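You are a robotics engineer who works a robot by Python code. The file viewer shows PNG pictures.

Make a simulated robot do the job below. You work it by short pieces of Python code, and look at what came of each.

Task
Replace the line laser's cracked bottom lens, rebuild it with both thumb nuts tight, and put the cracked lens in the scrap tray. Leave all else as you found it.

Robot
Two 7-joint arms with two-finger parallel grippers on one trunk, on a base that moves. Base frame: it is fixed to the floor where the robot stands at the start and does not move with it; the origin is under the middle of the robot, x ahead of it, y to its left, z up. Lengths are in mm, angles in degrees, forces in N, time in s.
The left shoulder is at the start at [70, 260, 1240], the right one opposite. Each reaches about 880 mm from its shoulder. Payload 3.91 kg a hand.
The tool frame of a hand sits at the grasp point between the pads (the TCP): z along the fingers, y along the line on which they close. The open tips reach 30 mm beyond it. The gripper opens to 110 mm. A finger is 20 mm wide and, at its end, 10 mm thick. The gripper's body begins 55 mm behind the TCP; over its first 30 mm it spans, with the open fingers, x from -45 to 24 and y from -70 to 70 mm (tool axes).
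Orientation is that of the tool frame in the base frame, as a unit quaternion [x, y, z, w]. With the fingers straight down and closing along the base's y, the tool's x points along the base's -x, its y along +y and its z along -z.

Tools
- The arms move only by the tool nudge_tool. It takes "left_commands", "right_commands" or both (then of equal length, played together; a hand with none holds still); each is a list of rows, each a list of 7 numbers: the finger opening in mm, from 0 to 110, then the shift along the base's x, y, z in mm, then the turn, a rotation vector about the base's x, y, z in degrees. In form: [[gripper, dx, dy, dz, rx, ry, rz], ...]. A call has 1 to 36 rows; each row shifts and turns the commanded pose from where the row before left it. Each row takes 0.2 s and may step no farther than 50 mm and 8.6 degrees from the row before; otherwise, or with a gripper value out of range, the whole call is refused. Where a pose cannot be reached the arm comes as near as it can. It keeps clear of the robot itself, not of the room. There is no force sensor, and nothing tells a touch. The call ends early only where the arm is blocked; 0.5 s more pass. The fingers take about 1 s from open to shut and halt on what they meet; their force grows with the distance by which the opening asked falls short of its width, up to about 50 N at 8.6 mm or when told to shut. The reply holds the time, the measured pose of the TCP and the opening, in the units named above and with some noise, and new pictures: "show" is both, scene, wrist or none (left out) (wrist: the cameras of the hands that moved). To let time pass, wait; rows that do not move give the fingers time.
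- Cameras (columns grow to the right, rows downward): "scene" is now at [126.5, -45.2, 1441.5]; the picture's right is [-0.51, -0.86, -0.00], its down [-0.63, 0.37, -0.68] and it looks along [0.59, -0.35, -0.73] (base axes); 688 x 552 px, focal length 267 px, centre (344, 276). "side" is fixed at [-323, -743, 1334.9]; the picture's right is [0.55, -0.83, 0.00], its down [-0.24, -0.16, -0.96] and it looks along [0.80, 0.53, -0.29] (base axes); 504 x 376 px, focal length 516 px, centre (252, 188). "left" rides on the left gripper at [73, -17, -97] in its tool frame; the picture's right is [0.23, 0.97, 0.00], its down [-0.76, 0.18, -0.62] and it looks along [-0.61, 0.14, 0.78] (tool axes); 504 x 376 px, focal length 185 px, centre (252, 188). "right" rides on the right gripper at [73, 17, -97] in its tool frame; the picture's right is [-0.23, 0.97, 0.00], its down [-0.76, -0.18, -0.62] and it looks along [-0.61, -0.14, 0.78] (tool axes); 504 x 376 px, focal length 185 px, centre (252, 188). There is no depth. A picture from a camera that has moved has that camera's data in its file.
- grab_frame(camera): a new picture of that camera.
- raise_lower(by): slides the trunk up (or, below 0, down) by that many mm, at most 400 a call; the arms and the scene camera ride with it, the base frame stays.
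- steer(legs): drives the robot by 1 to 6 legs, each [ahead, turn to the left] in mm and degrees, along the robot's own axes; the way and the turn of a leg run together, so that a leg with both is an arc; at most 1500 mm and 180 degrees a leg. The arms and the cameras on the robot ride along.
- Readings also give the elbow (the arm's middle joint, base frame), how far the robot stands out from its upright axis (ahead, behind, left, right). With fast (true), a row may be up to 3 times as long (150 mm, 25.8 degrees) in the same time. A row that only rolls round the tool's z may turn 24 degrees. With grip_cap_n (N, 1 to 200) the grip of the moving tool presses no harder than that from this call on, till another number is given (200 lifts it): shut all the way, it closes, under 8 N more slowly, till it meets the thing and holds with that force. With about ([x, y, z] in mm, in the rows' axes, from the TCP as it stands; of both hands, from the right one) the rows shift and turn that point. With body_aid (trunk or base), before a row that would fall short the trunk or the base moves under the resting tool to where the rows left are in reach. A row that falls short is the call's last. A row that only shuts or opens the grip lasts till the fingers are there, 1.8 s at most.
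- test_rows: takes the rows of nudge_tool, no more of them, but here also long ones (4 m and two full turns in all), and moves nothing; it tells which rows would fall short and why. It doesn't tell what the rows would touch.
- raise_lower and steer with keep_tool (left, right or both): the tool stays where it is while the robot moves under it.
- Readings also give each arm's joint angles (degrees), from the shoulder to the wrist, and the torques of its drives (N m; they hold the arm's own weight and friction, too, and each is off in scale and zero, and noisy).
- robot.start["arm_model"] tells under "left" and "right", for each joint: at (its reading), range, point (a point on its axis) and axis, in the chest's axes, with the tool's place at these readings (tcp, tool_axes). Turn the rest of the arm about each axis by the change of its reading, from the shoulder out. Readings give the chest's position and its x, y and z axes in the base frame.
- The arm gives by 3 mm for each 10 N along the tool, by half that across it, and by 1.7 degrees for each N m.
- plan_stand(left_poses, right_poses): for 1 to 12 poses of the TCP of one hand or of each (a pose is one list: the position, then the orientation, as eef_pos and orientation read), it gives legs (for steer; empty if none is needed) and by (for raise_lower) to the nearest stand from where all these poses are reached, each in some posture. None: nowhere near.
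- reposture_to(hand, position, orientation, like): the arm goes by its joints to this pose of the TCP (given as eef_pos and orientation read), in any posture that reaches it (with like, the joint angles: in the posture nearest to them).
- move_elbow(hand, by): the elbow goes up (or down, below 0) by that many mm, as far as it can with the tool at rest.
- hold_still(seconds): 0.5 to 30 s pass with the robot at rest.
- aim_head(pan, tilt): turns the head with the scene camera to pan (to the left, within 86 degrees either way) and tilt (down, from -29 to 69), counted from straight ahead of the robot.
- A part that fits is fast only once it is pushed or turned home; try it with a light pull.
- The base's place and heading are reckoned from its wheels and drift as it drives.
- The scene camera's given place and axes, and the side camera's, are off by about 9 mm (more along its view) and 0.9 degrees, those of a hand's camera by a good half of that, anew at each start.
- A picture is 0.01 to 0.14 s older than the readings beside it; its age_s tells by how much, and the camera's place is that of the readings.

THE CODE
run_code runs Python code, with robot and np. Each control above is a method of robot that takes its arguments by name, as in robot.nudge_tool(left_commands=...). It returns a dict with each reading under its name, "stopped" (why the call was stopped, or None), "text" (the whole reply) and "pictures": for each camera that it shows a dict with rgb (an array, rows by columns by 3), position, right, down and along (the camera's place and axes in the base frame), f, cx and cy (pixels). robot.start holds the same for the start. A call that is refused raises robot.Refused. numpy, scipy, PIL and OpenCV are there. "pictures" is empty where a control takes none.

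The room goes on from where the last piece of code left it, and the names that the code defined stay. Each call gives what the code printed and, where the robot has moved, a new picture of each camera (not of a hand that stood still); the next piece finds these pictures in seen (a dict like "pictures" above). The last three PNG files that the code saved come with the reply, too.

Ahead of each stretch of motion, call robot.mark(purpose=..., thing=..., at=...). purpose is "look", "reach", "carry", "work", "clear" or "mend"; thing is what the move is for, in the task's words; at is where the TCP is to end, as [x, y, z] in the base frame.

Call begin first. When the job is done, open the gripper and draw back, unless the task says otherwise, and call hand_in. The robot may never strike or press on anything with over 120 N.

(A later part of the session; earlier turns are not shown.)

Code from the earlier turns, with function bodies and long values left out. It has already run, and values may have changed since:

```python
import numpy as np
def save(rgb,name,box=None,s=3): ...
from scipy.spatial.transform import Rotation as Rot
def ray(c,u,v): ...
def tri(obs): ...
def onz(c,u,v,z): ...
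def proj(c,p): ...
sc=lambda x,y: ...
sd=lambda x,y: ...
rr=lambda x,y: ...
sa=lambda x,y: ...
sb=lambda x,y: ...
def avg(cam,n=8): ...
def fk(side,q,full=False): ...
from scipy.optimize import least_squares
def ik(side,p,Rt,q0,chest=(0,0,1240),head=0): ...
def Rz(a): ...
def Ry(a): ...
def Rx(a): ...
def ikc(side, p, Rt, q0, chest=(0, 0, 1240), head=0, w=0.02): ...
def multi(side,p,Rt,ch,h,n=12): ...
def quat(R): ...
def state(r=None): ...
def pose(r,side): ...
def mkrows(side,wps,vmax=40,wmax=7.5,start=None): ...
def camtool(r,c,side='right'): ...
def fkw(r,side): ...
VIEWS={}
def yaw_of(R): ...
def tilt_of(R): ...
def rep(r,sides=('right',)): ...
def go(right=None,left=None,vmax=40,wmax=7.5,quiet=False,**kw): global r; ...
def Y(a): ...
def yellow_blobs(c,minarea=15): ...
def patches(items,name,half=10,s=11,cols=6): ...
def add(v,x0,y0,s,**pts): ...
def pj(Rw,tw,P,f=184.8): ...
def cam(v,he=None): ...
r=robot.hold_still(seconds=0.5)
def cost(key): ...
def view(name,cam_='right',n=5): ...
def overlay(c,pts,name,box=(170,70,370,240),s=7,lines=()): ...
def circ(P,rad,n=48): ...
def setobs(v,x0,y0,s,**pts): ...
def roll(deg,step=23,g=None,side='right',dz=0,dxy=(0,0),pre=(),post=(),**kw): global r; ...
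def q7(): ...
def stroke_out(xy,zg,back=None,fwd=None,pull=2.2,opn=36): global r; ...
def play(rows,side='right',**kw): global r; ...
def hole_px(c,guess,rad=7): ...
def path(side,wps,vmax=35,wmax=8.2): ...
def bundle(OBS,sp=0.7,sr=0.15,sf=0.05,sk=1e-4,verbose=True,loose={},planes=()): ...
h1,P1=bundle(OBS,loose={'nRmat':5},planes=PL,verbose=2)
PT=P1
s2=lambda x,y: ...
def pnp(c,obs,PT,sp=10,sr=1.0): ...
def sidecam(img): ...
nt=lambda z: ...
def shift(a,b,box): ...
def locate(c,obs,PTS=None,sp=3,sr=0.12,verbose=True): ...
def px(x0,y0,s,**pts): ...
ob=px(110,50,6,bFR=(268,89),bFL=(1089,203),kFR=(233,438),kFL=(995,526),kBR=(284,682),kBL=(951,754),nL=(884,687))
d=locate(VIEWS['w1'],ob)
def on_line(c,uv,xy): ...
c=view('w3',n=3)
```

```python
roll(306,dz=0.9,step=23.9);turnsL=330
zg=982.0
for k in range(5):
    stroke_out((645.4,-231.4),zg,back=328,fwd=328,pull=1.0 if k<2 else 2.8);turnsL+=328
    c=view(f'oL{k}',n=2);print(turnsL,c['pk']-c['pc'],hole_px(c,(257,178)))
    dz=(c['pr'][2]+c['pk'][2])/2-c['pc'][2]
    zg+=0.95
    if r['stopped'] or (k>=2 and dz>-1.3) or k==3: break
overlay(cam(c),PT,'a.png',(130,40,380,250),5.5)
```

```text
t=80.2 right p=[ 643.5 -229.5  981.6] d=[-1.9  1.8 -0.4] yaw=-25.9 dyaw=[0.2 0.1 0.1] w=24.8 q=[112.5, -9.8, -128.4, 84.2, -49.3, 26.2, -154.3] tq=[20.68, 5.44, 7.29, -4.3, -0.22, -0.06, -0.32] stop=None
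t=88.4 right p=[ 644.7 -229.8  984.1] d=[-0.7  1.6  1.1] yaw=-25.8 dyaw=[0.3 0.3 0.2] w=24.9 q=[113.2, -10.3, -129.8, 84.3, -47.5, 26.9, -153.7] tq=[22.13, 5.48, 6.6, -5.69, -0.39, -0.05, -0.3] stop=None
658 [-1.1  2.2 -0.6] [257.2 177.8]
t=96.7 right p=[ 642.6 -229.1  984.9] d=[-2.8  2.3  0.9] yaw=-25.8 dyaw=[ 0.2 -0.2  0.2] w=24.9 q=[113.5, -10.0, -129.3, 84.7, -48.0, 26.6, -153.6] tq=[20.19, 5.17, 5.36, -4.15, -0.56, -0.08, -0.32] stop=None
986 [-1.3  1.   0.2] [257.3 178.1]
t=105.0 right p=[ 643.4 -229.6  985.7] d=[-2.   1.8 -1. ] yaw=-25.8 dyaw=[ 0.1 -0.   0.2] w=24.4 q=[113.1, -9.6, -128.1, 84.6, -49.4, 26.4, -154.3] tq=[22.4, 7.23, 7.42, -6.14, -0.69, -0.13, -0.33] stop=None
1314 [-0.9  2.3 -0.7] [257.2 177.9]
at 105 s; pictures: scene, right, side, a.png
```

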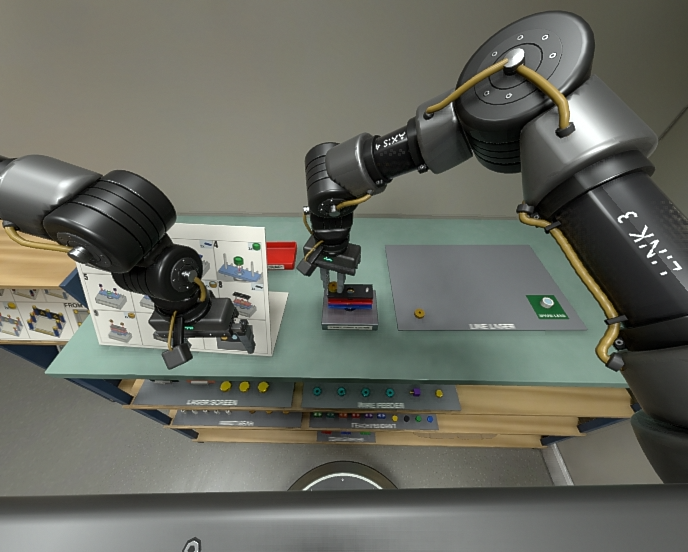

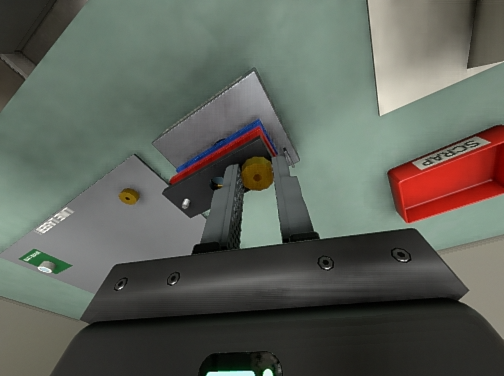

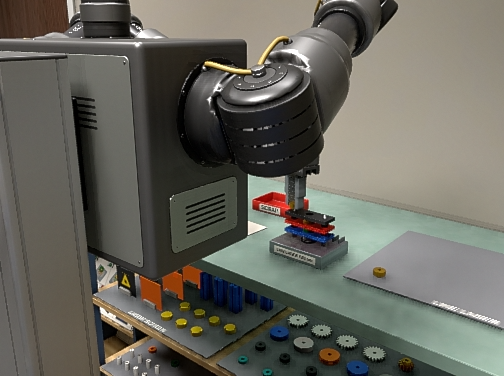

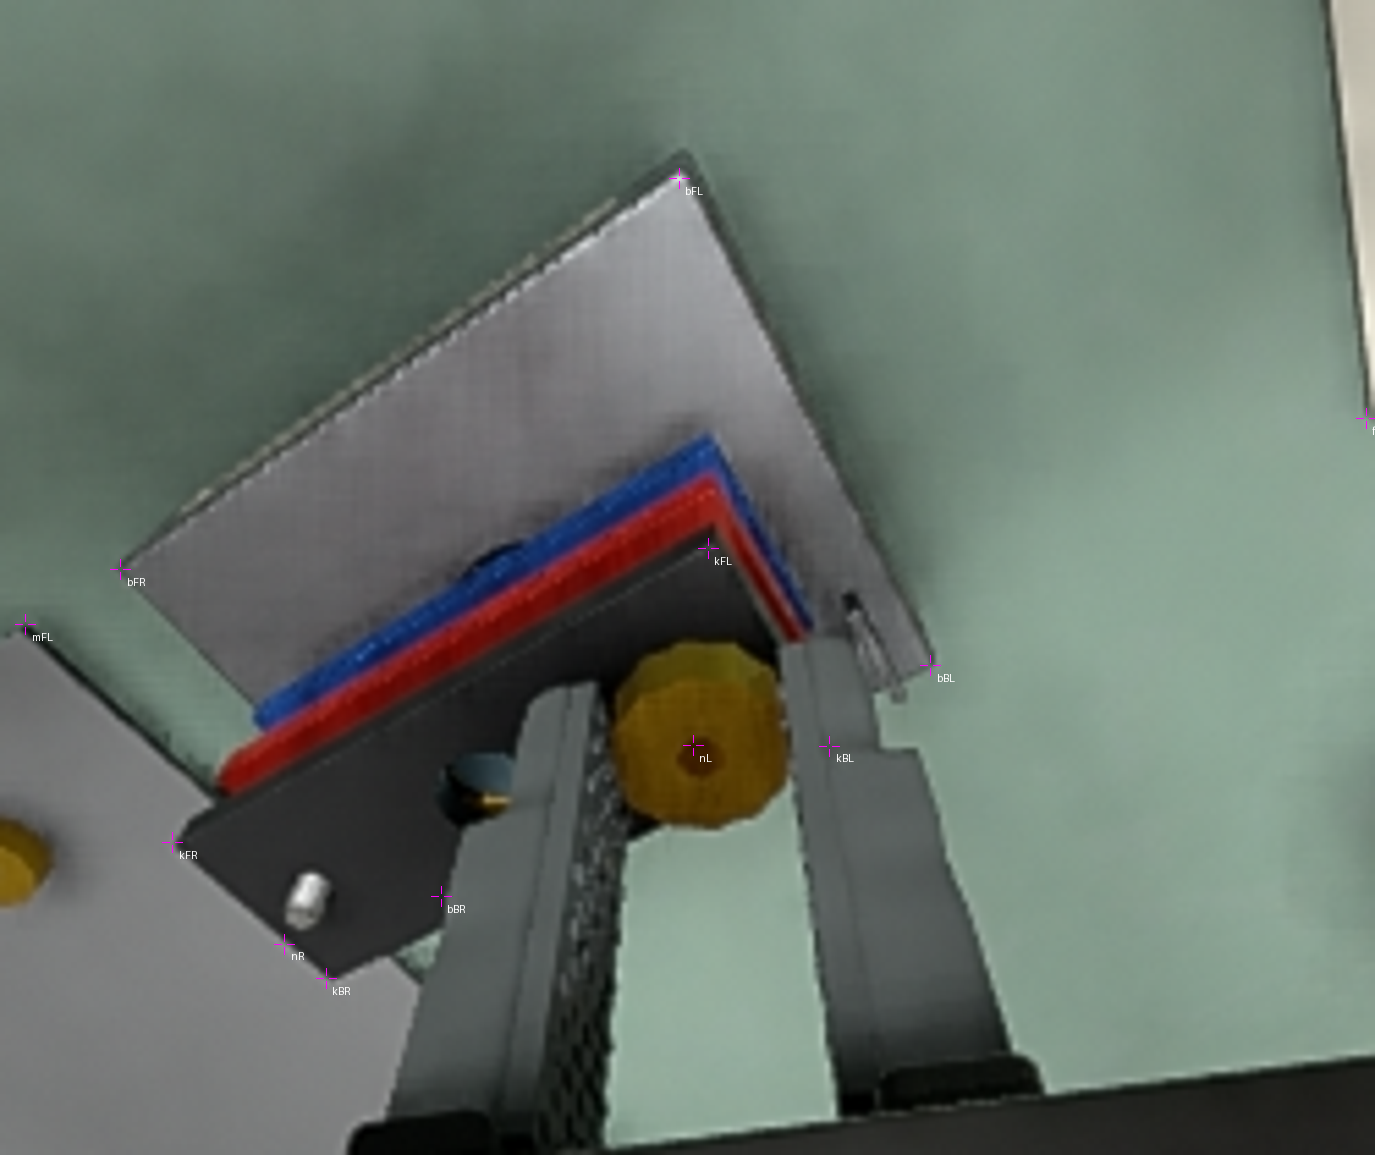

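```python
stroke_out((645.4,-231.4),984.8,back=324,fwd=324,pull=2.8);turnsL+=324
c=view('oL3',n=3);print(turnsL,c['pk']-c['pc'],hole_px(c,(257,178)))
overlay(cam(c),PT,'a.png',(130,40,380,250),5.5)
```

```text
t=113.5 right p=[ 643.3 -230.6  988.4] d=[-2.1  0.8  0.8] yaw=-25.9 dyaw=[ 0.2 -0.3  0.1] w=24.8 q=[114.5, -10.1, -130.0, 85.3, -46.8, 27.1, -152.8] tq=[20.79, 6.01, 6.76, -3.96, -0.36, 0.35, -0.31] stop=None
1638 [-0.6  0.6  0.5] [256.9 176.5]
at 114 s; pictures: scene, side, a.png
```

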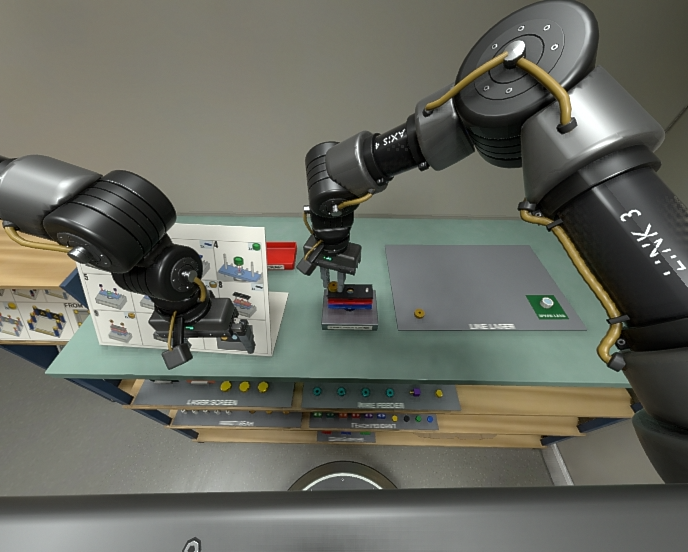

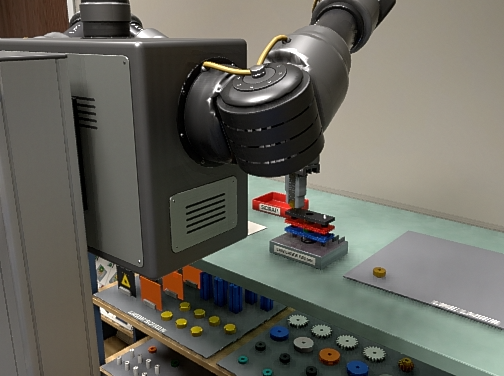

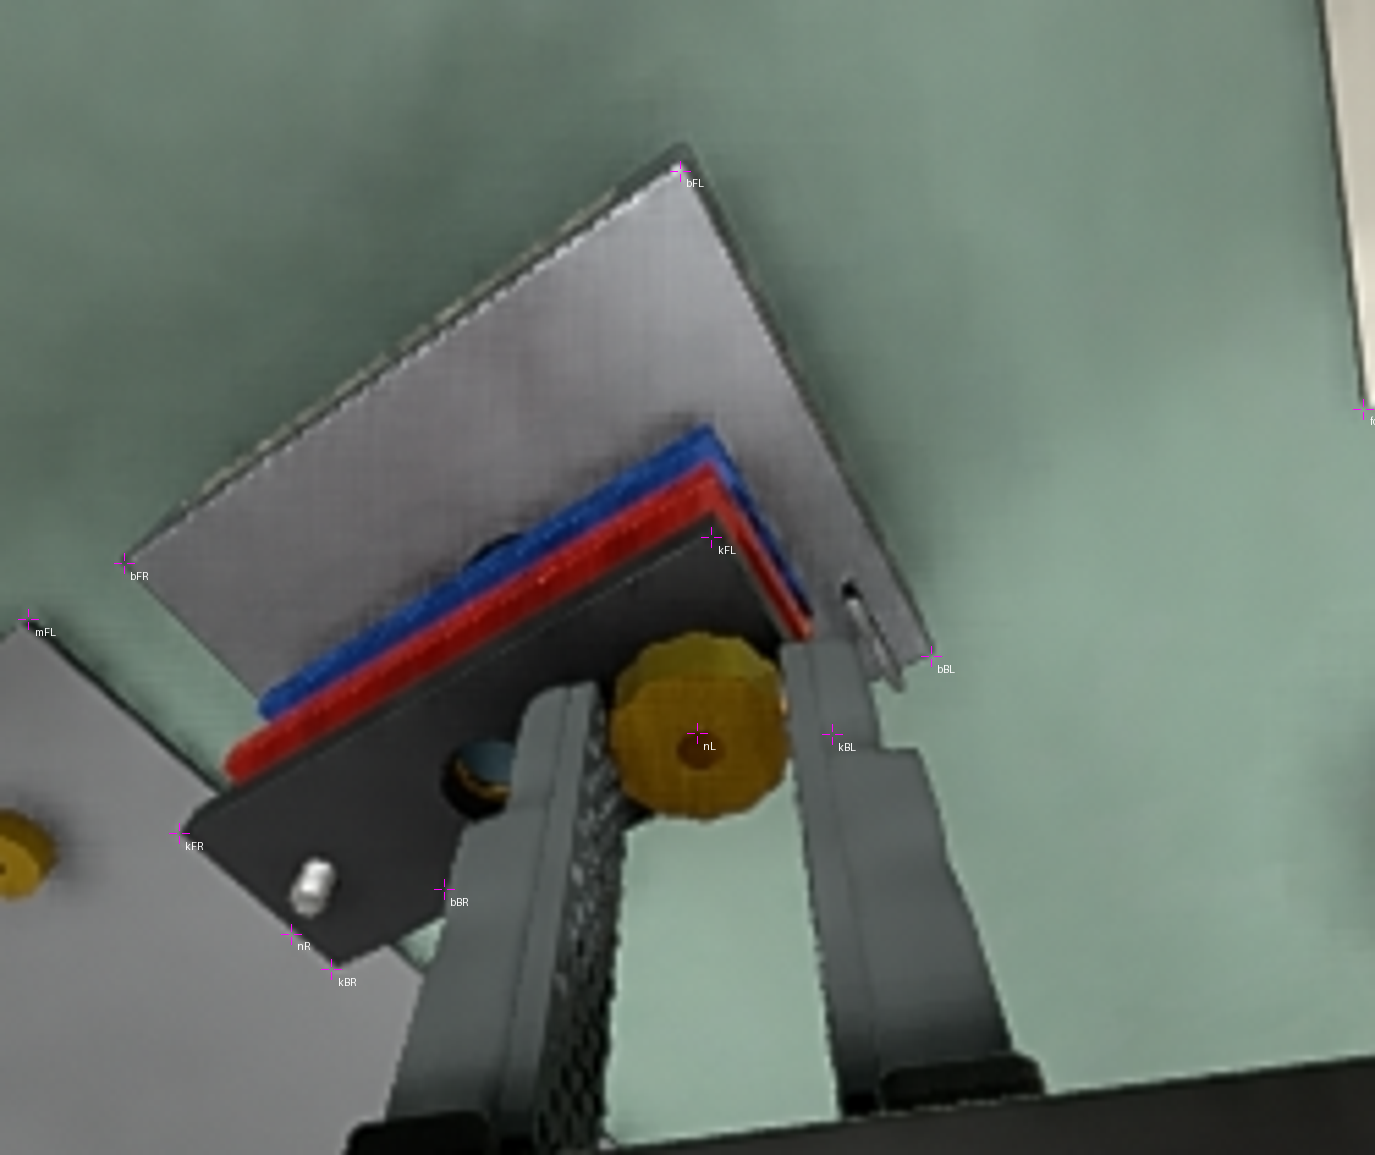

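```python
robot.mark(purpose='carry',thing="left thumb nut, to the mat",at=[600,-500,894])
play([[0,0,0,2.2,0,0,0]]*2)
c=view('oLup',n=3);print(c['pk']-c['pc'],hole_px(c,(257,178)))
D=avg('side',3);save(D['rgb'],'a.png',(265,170,365,280),9)
```

```text
t=114.3 right p=[ 642.7 -232.8  992.5] d=[-2.7 -1.4  0.5] yaw=-26.1 dyaw=[ 0.   0.  -0.1] w=24.8 q=[115.0, -10.0, -129.8, 85.5, -47.1, 27.6, -152.5] tq=[20.7, 5.24, 7.97, -5.6, 0.0, -0.08, -0.23] stop=None
[-3.   0.2  0.6] [257.2 176.5]
at 114 s; pictures: scene, right, side, a.png
```

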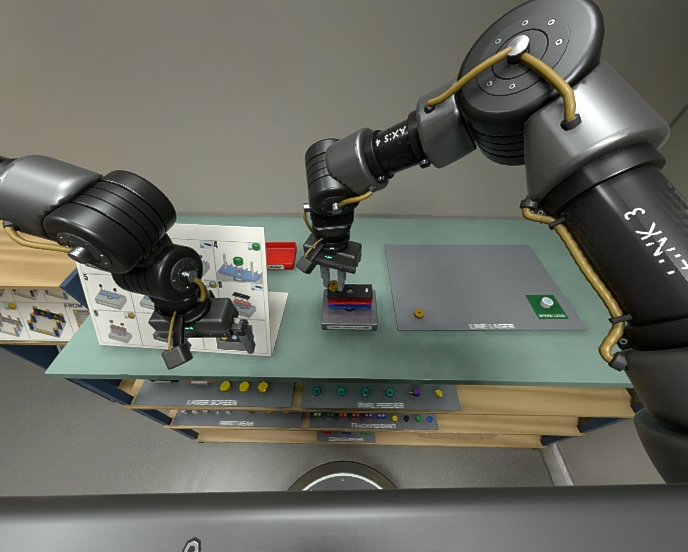

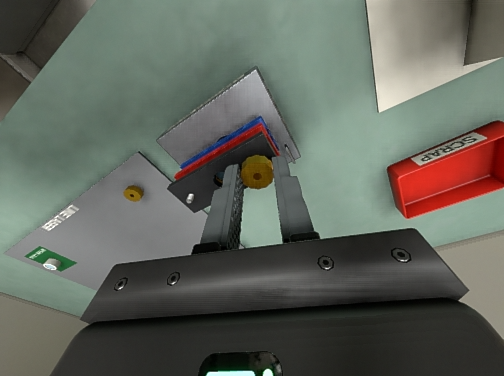

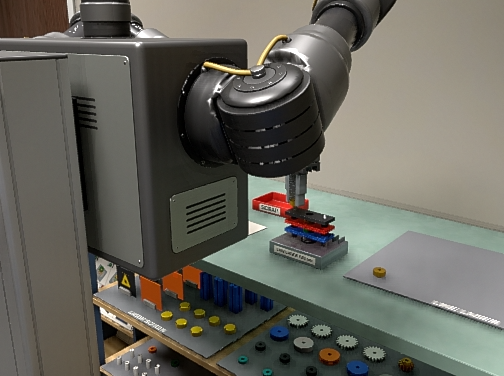

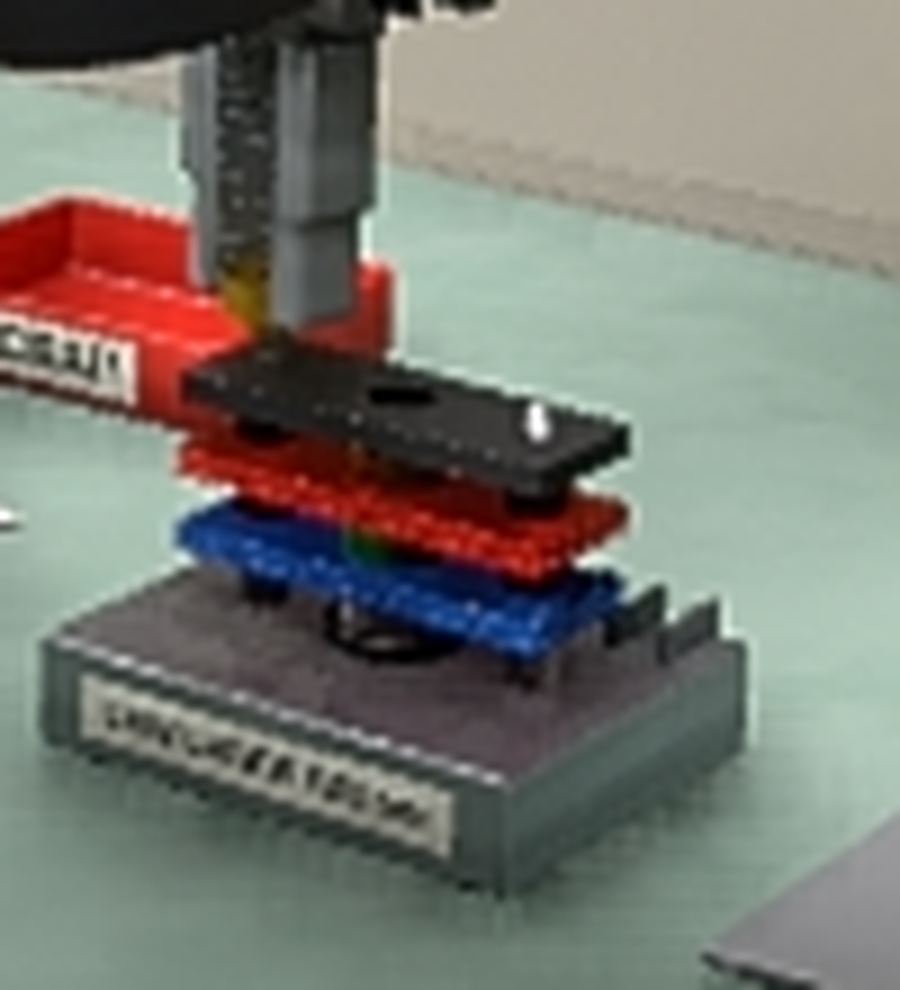

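```python
NUTL=np.array([599,-506.])
play(path('right',[((645.4,-231.4,1008),0,0,1),((630,-360,1012),-32,0),((603,-490,950),-32,0),((*NUTL,905),-8,0,2),((*NUTL,898),0,0,2),((*NUTL,894),0,0,2)]))
c=view('nLmat',n=3);print(c['pk']-c['pc'],hole_px(c,(257,178)))
D=avg('side',4)
nt=lambda z:np.array([*c['p'][:2],z])
overlay(sidecam(D),{'top':nt(871)},'a.png',(360,245,440,295),14,[circ(nt(871),12.3)])
```

```text
t=117.8 right p=[ 597.5 -505.5  894.4] d=[-1.5  0.5  0.4] yaw=-98.1 dyaw=[-0.1  0.1 -0.1] w=24.8 q=[99.1, 31.3, -124.3, 102.5, -59.6, 1.5, -108.8] tq=[20.04, -1.15, 9.9, -0.81, 0.08, -0.17, -0.3] stop=None
[-1.5  0.9  0.3] [257.4 176.5]
at 118 s; pictures: scene, right, side, a.png
```

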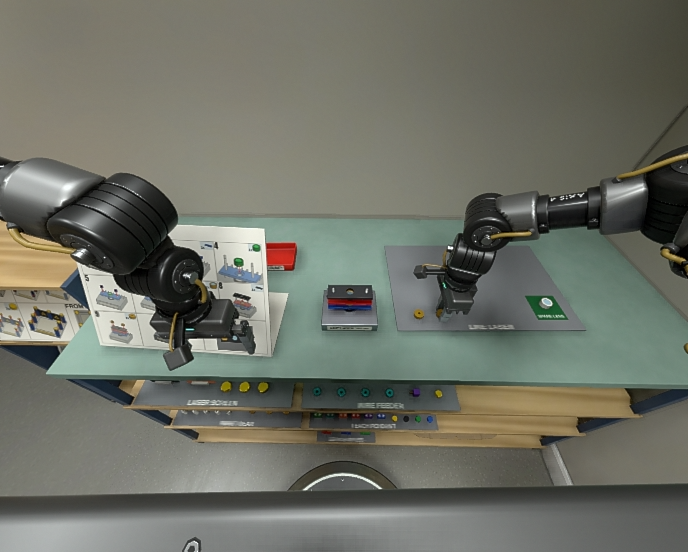

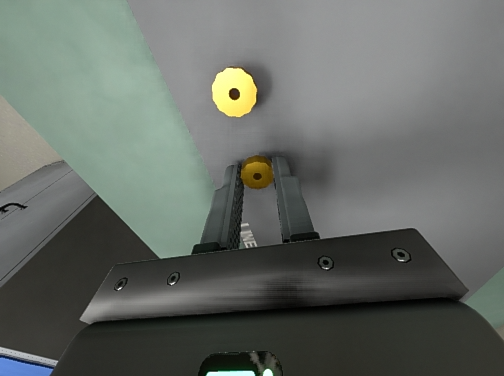

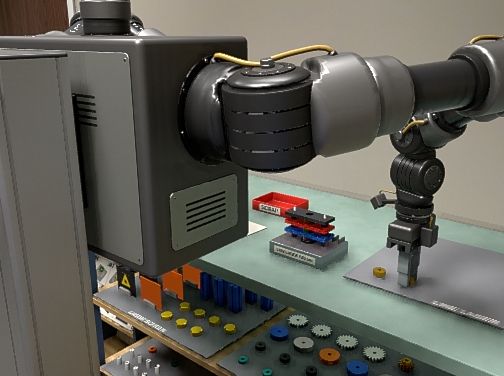

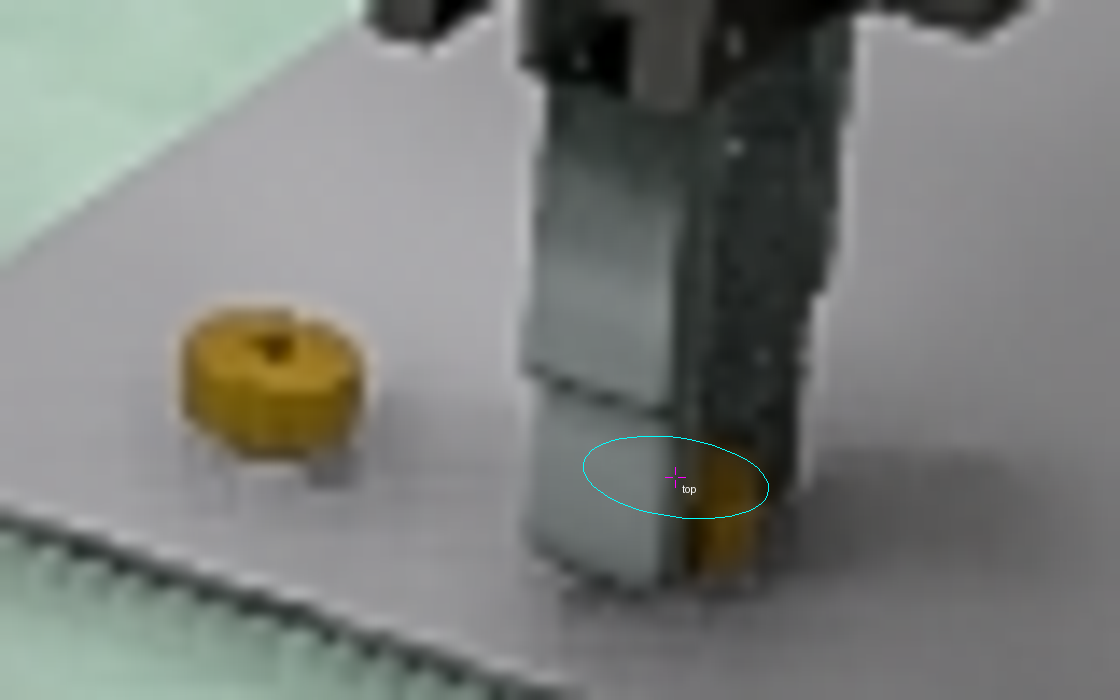

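```python
play([[0,0,0,-1.3,0,0,0]])
robot.mark(purpose='clear',thing="left thumb nut",at=[599,-506,930])
play([[40,0,0,0,0,0,0],[40,0,0,12,0,0,0]])
c=view('nLleft',n=3);print(hole_px(c,(257,168)))
cN=dict(VIEWS['nRmat']);cN['p']=cN['p']+h1['dv']['nRmat'][:3];cN['R']=Rot.from_rotvec(np.radians(h1['dv']['nRmat'][3:])).as_matrix()@cN['R'];cN=cam(cN)
for nm,xy,k in [('blue top BR',(238,628),'kBR'),('blue bot BR',(302,588),'kBR'),('blue top FR',(497,841),'kFR'),('blue bot FR',(534,795),'kFR'),('red top BR',(50,775),'kBR'),('red bot BR',(124,711),'kBR'),('red top FR',(378,986),'kFR'),('red bot FR',(425,928),'kFR'),('blk top FR',(222,1172),'kFR'),('blk bot FR',(285,1097),'kFR'),('base bot FR',(888,700),'bFR'),('base bot BR',(487,135),'bBR')]:
    print(nm,on_line(cN,(xy[0]/5.5,90+xy[1]/5.5),PT[k][:2]))
im=np.clip(255*(VIEWS['nRmat']['rgb']/255)**0.5,0,255);save(im,'a.png',(0,170,130,320),9)
```

```text
t=118.1 right p=[ 597.5 -505.6  894.3] d=[-1.5  0.4  1.6] yaw=-98.1 dyaw=[ 0.   0.2 -0.1] w=24.8 q=[99.1, 31.4, -124.3, 102.5, -59.6, 1.6, -108.9] tq=[19.06, -0.67, 8.7, -1.86, -0.12, -0.27, -0.3] stop=None
t=119.9 right p=[ 599.2 -506.8  903.9] d=[ 0.2 -0.8 -0.8] yaw=-98.1 dyaw=[ 0.   0.  -0.1] w=39.6 q=[100.2, 31.6, -123.9, 102.8, -60.3, 2.4, -108.7] tq=[20.0, -2.64, 10.07, -1.53, 0.05, -0.02, -0.3] stop=None
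[255.5 170. ]
blue top BR [ 652.1 -325.5  906.9]
blue bot BR [ 651.4 -325.7  899.7]
blue top FR [ 613.4 -319.6  906.4]
blue bot FR [ 613.6 -319.5  899. ]
red top BR [ 651.7 -325.6  926.6]
red bot BR [ 652.2 -325.5  919.1]
red top FR [ 613.3 -319.7  926.2]
red bot FR [ 613.4 -319.6  918.9]
blk top FR [ 613.3 -319.7  945.8]
blk bot FR [ 613.3 -319.7  938.5]
base bot FR [ 578.6 -329.9  853.2]
base bot BR [ 683.4 -345.2  853.4]
at 120 s; pictures: scene, right, side, a.png
```

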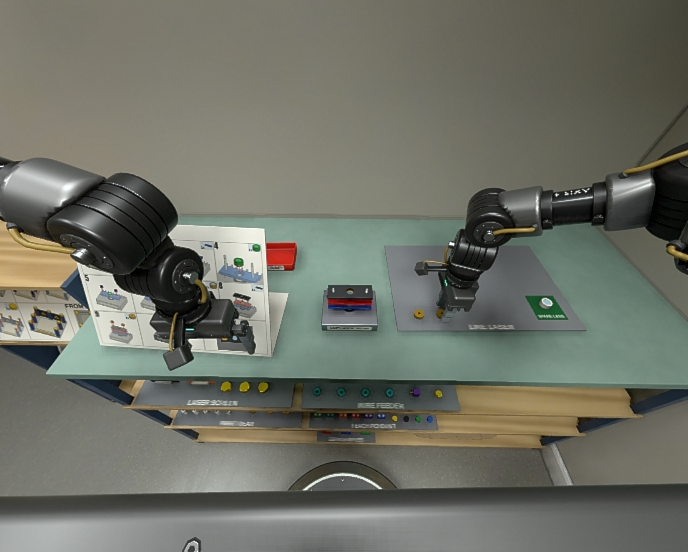

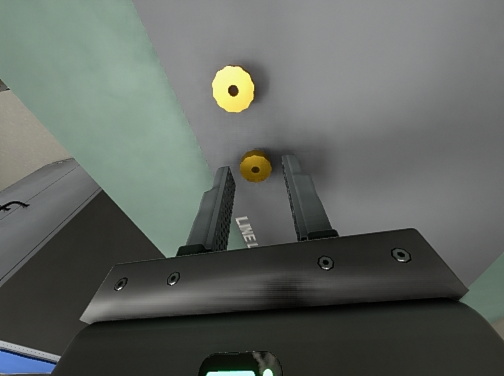

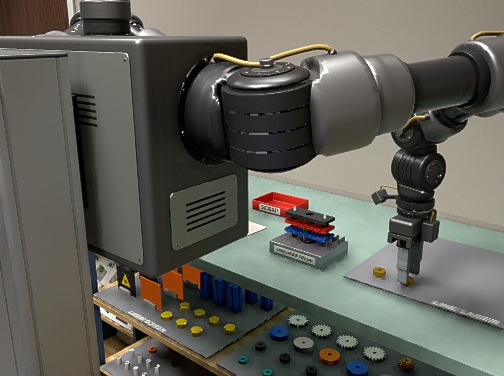

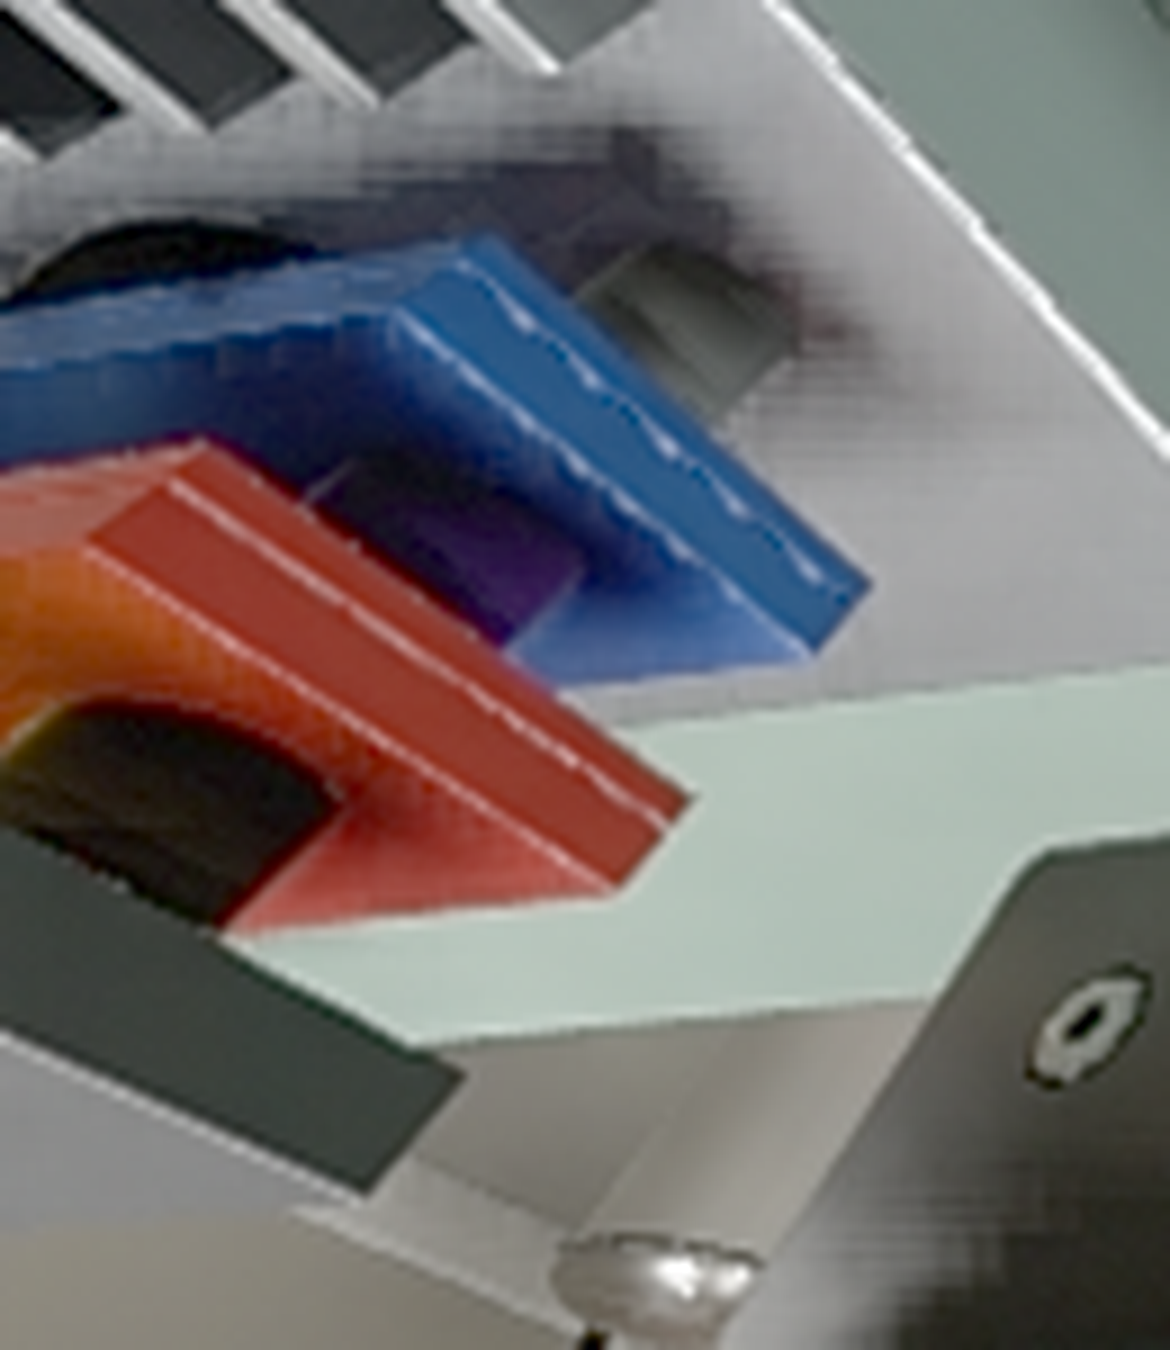

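```python
CEN=np.array([639.85,-270.6])
robot.mark(purpose='reach',thing="line laser's plate stack",at=[639.9,-270.6,930.5])
play(path('right',[((600,-500,935),0,56),((615,-410,1000),0,56),((*CEN,1004),0,56,4),((*CEN,988),0,56,2)]))
c=view('s1');print(c['pk']-c['pc'])
for k in ('nR','nL'): PT['r'+k[1]]=np.array([*PT[k][:2],952.4])
PB={k:v for k,v in PT.items() if k[0]!='n'}
overlay(cam(c),PB,'a.png',(150,60,370,250),6.5)
```

```text
t=123.0 right p=[ 639.7 -270.1  988.6] d=[-0.2  0.5  0.6] yaw=-98.1 dyaw=[ 0.   0.2 -0.1] w=55.8 q=[105.4, 0.2, -113.3, 86.9, -67.6, 16.7, -91.2] tq=[22.1, 2.36, 10.22, -2.89, -0.02, -0.17, -0.25] stop=None
[ 0.2  1.5 -1. ]
at 123 s; pictures: scene, right, side, a.png
```

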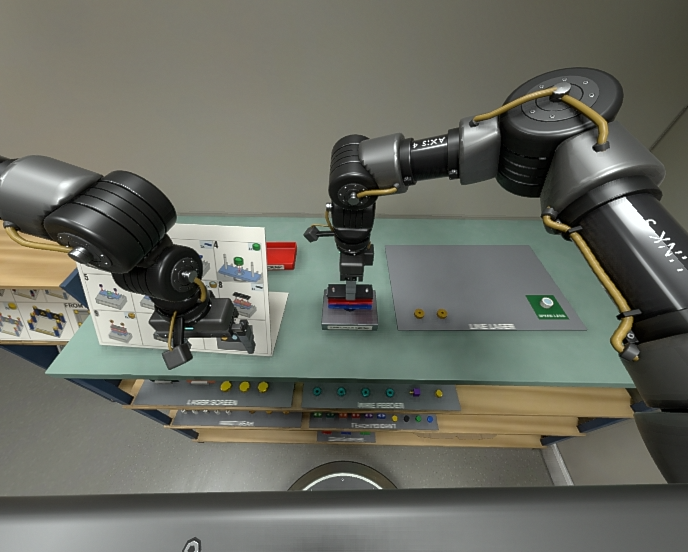

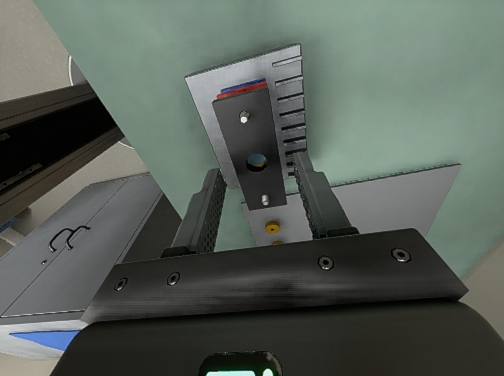

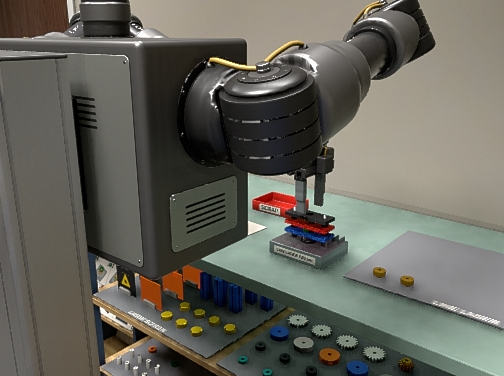

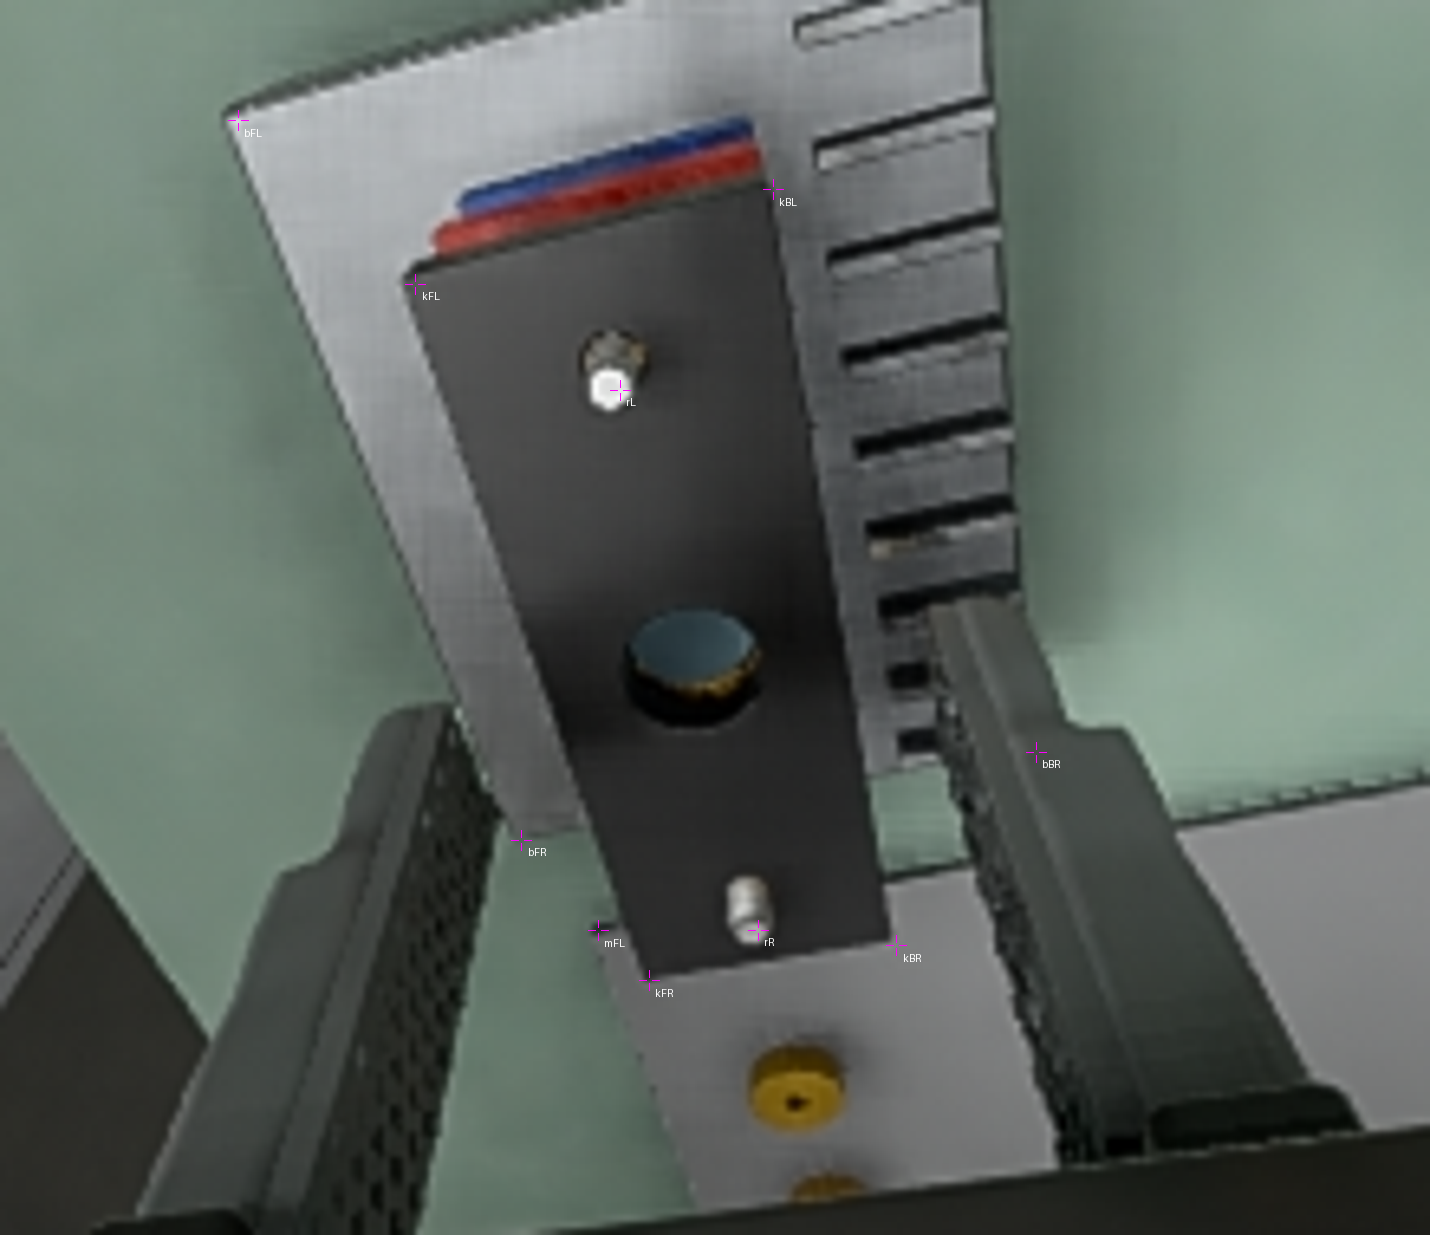

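```python
ob=px(150,60,6.5,bFL=(227,117),kFL=(404,280),kBL=(769,185),kFR=(645,978),kBR=(892,939),rL=(610,388),rR=(751,928),bFR=(514,838))
d=locate(VIEWS['s1'],ob)
ob2={k:v for k,v in ob.items() if k[0]=='k'};d2=locate(VIEWS['s1'],ob2)
save(np.clip(255*(c['rgb']/255)**0.7,0,255),'a.png',(228,100,260,132),28)
```

```text
loc [ 640.57 -270.62  987.7 ] true-cmd [ 0.72 -0.02 -0.3 ] rot [-0.15 -0.07 -0.06] yaw -98.17 rms 0.31
loc [ 640.42 -270.56  988.07] true-cmd [0.57 0.04 0.07] rot [-0.05 -0.01 -0.07] yaw -98.18 rms 0.35
at 123 s; pictures: a.png
```

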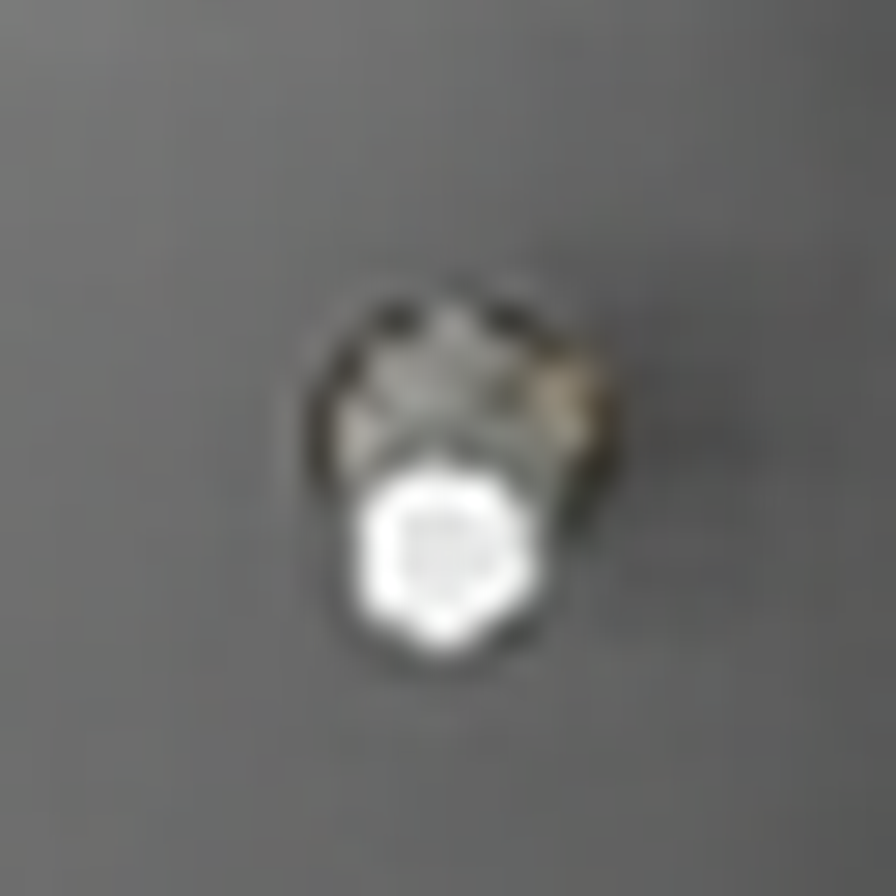

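```python
play(path('right',[((639.3,-270.6,945),0.1,52,3),((639.3,-270.6,930.8),0,48,3)]))
c=view('s2');print(c['pk']-c['pc'])
ex=np.array([PT['kBR']-PT['kFR']+PT['kBL']-PT['kFL']])[0]/2
for k in ('FR','FL','BR','BL'):
    PT['u'+k]=np.array([*PT['k'+k][:2],899.3]);PT['e'+k]=np.array([*PT['k'+k][:2],926.4])
PB={k:v for k,v in PT.items() if k[0] not in 'ne'}
overlay(cam(c),PB,'a.png',(140,40,380,260),6)
D=avg('side',4);save(D['rgb'],'b.png',(265,170,365,280),9)
```

```text
t=124.6 right p=[ 638.7 -271.1  932.8] d=[-0.6 -0.5  2. ] yaw=-98.1 dyaw=[-0.1  0.1 -0.2] w=48.1 q=[99.5, -0.8, -116.2, 84.5, -64.7, 11.9, -92.2] tq=[21.48, 0.32, 10.01, -2.88, 0.07, -0.07, -0.3] stop=None
[-0.3  0.5  0. ]
at 125 s; pictures: scene, right, side, a.png, b.png
```

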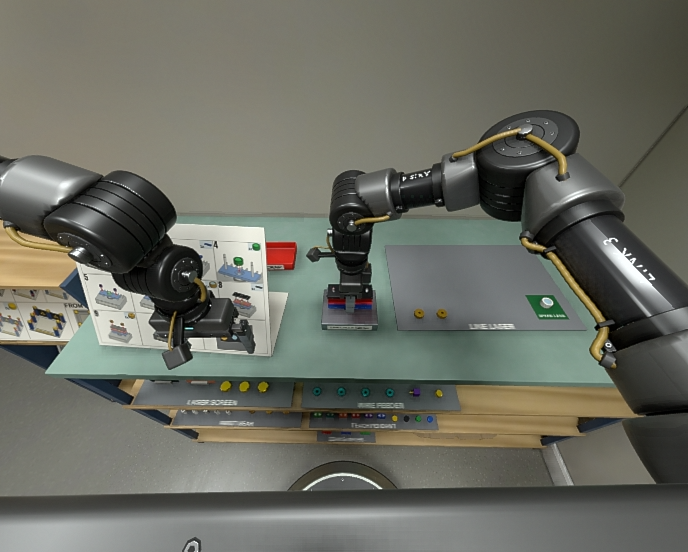

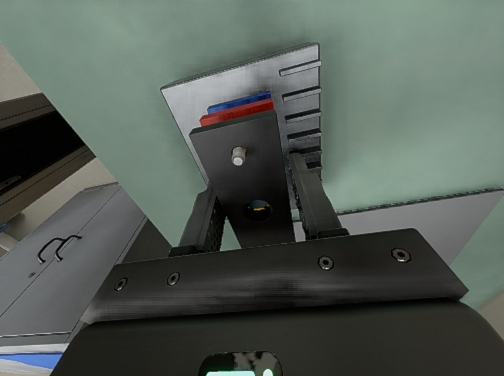

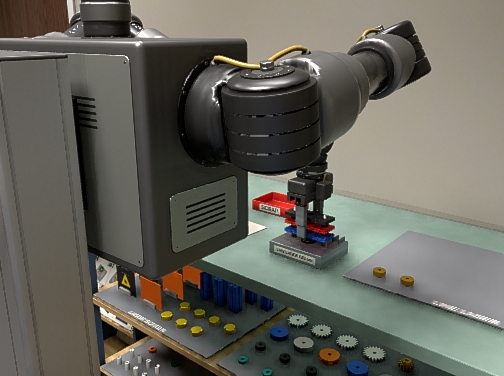

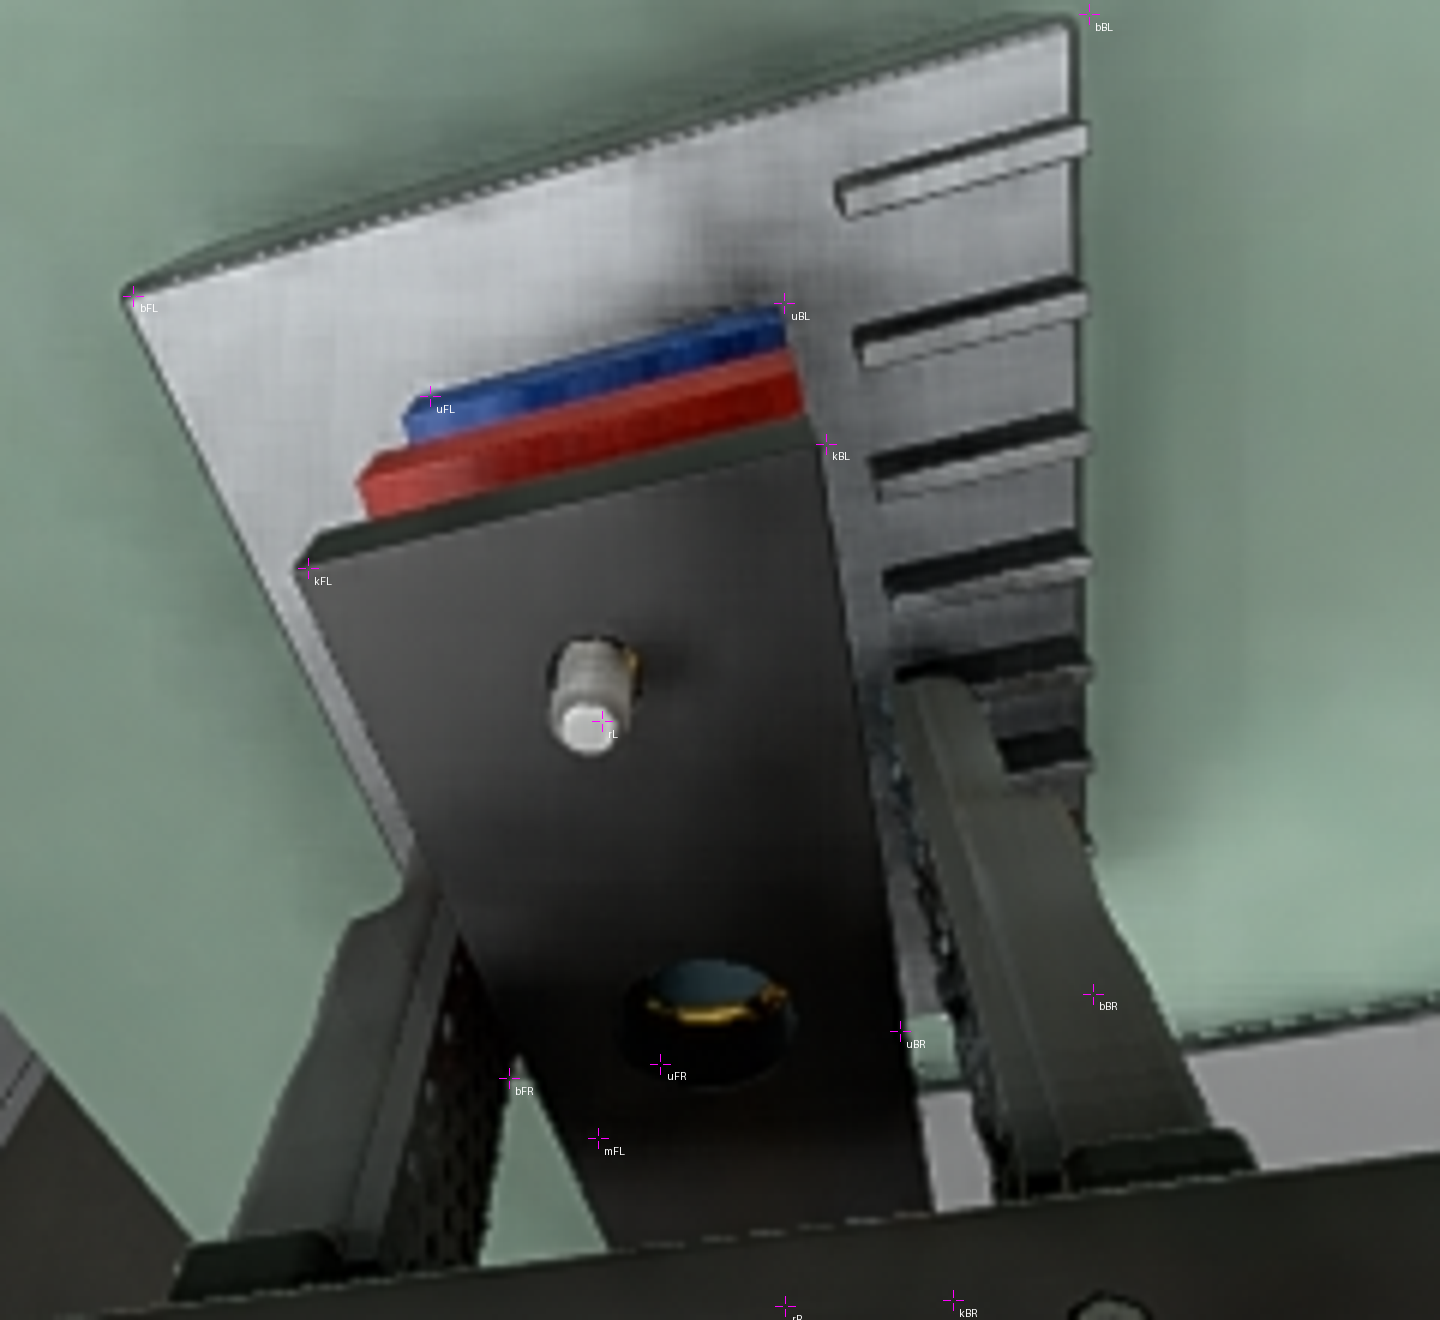

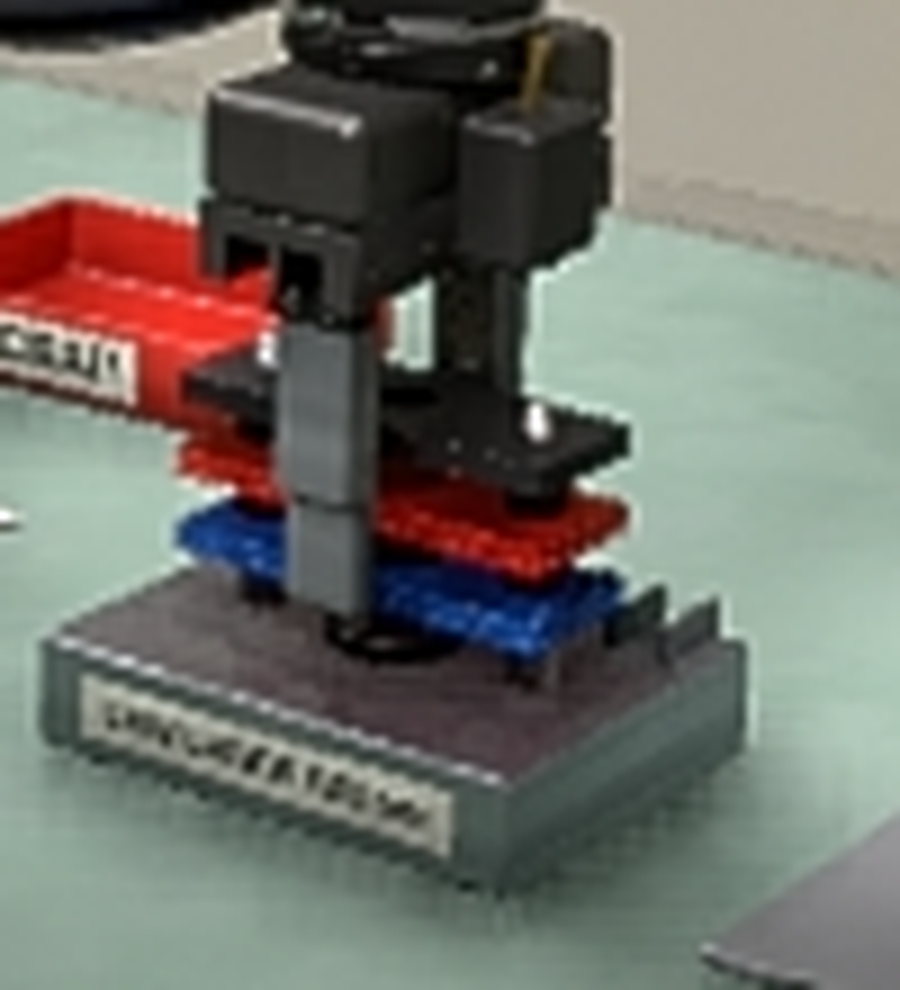

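```python
PT['eFL']=np.array([*PT['kFL'][:2],926.4]);PT['tFL']=np.array([*PT['kFL'][:2],906.6])
ob=px(140,40,6,bFL=(122,297),kFL=(295,572),kBL=(817,446),rL=(589,729),bBL=(1077,22),uBL=(778,304),eFL=(357,483),tFL=(402,418))
d=locate(VIEWS['s2'],ob)
d2=locate(VIEWS['s2'],{k:v for k,v in ob.items() if k!='bBL'})
print('bBL',onz(cam(d2),*ob['bBL'],882.7),'rod',on_line(cam(d2),ob['rL'],PT['nL'][:2]))
tips=[d2['p']+d2['R']@[x,y,30] for x,y in ((9,-24),(-9,-24),(-9,-34),(9,-34),(9,-24))]
overlay(sidecam(D),{},'b.png',(280,205,330,255),18,[tips,[PT['uFL'],PT['uFR'],PT['uBR']]])
```

```text
loc [ 640.06 -270.9   930.78] true-cmd [ 0.76 -0.3  -0.02] rot [ 0.03 -0.22  0.25] yaw -97.86 rms 0.34
loc [ 639.64 -271.08  930.18] true-cmd [ 0.34 -0.48 -0.62] rot [ 0.01 -0.02 -0.01] yaw -98.12 rms 0.23
bBL [ 701.  -211.   882.7] rod [ 645.2 -231.8  952.6]
at 125 s; pictures: b.png
```

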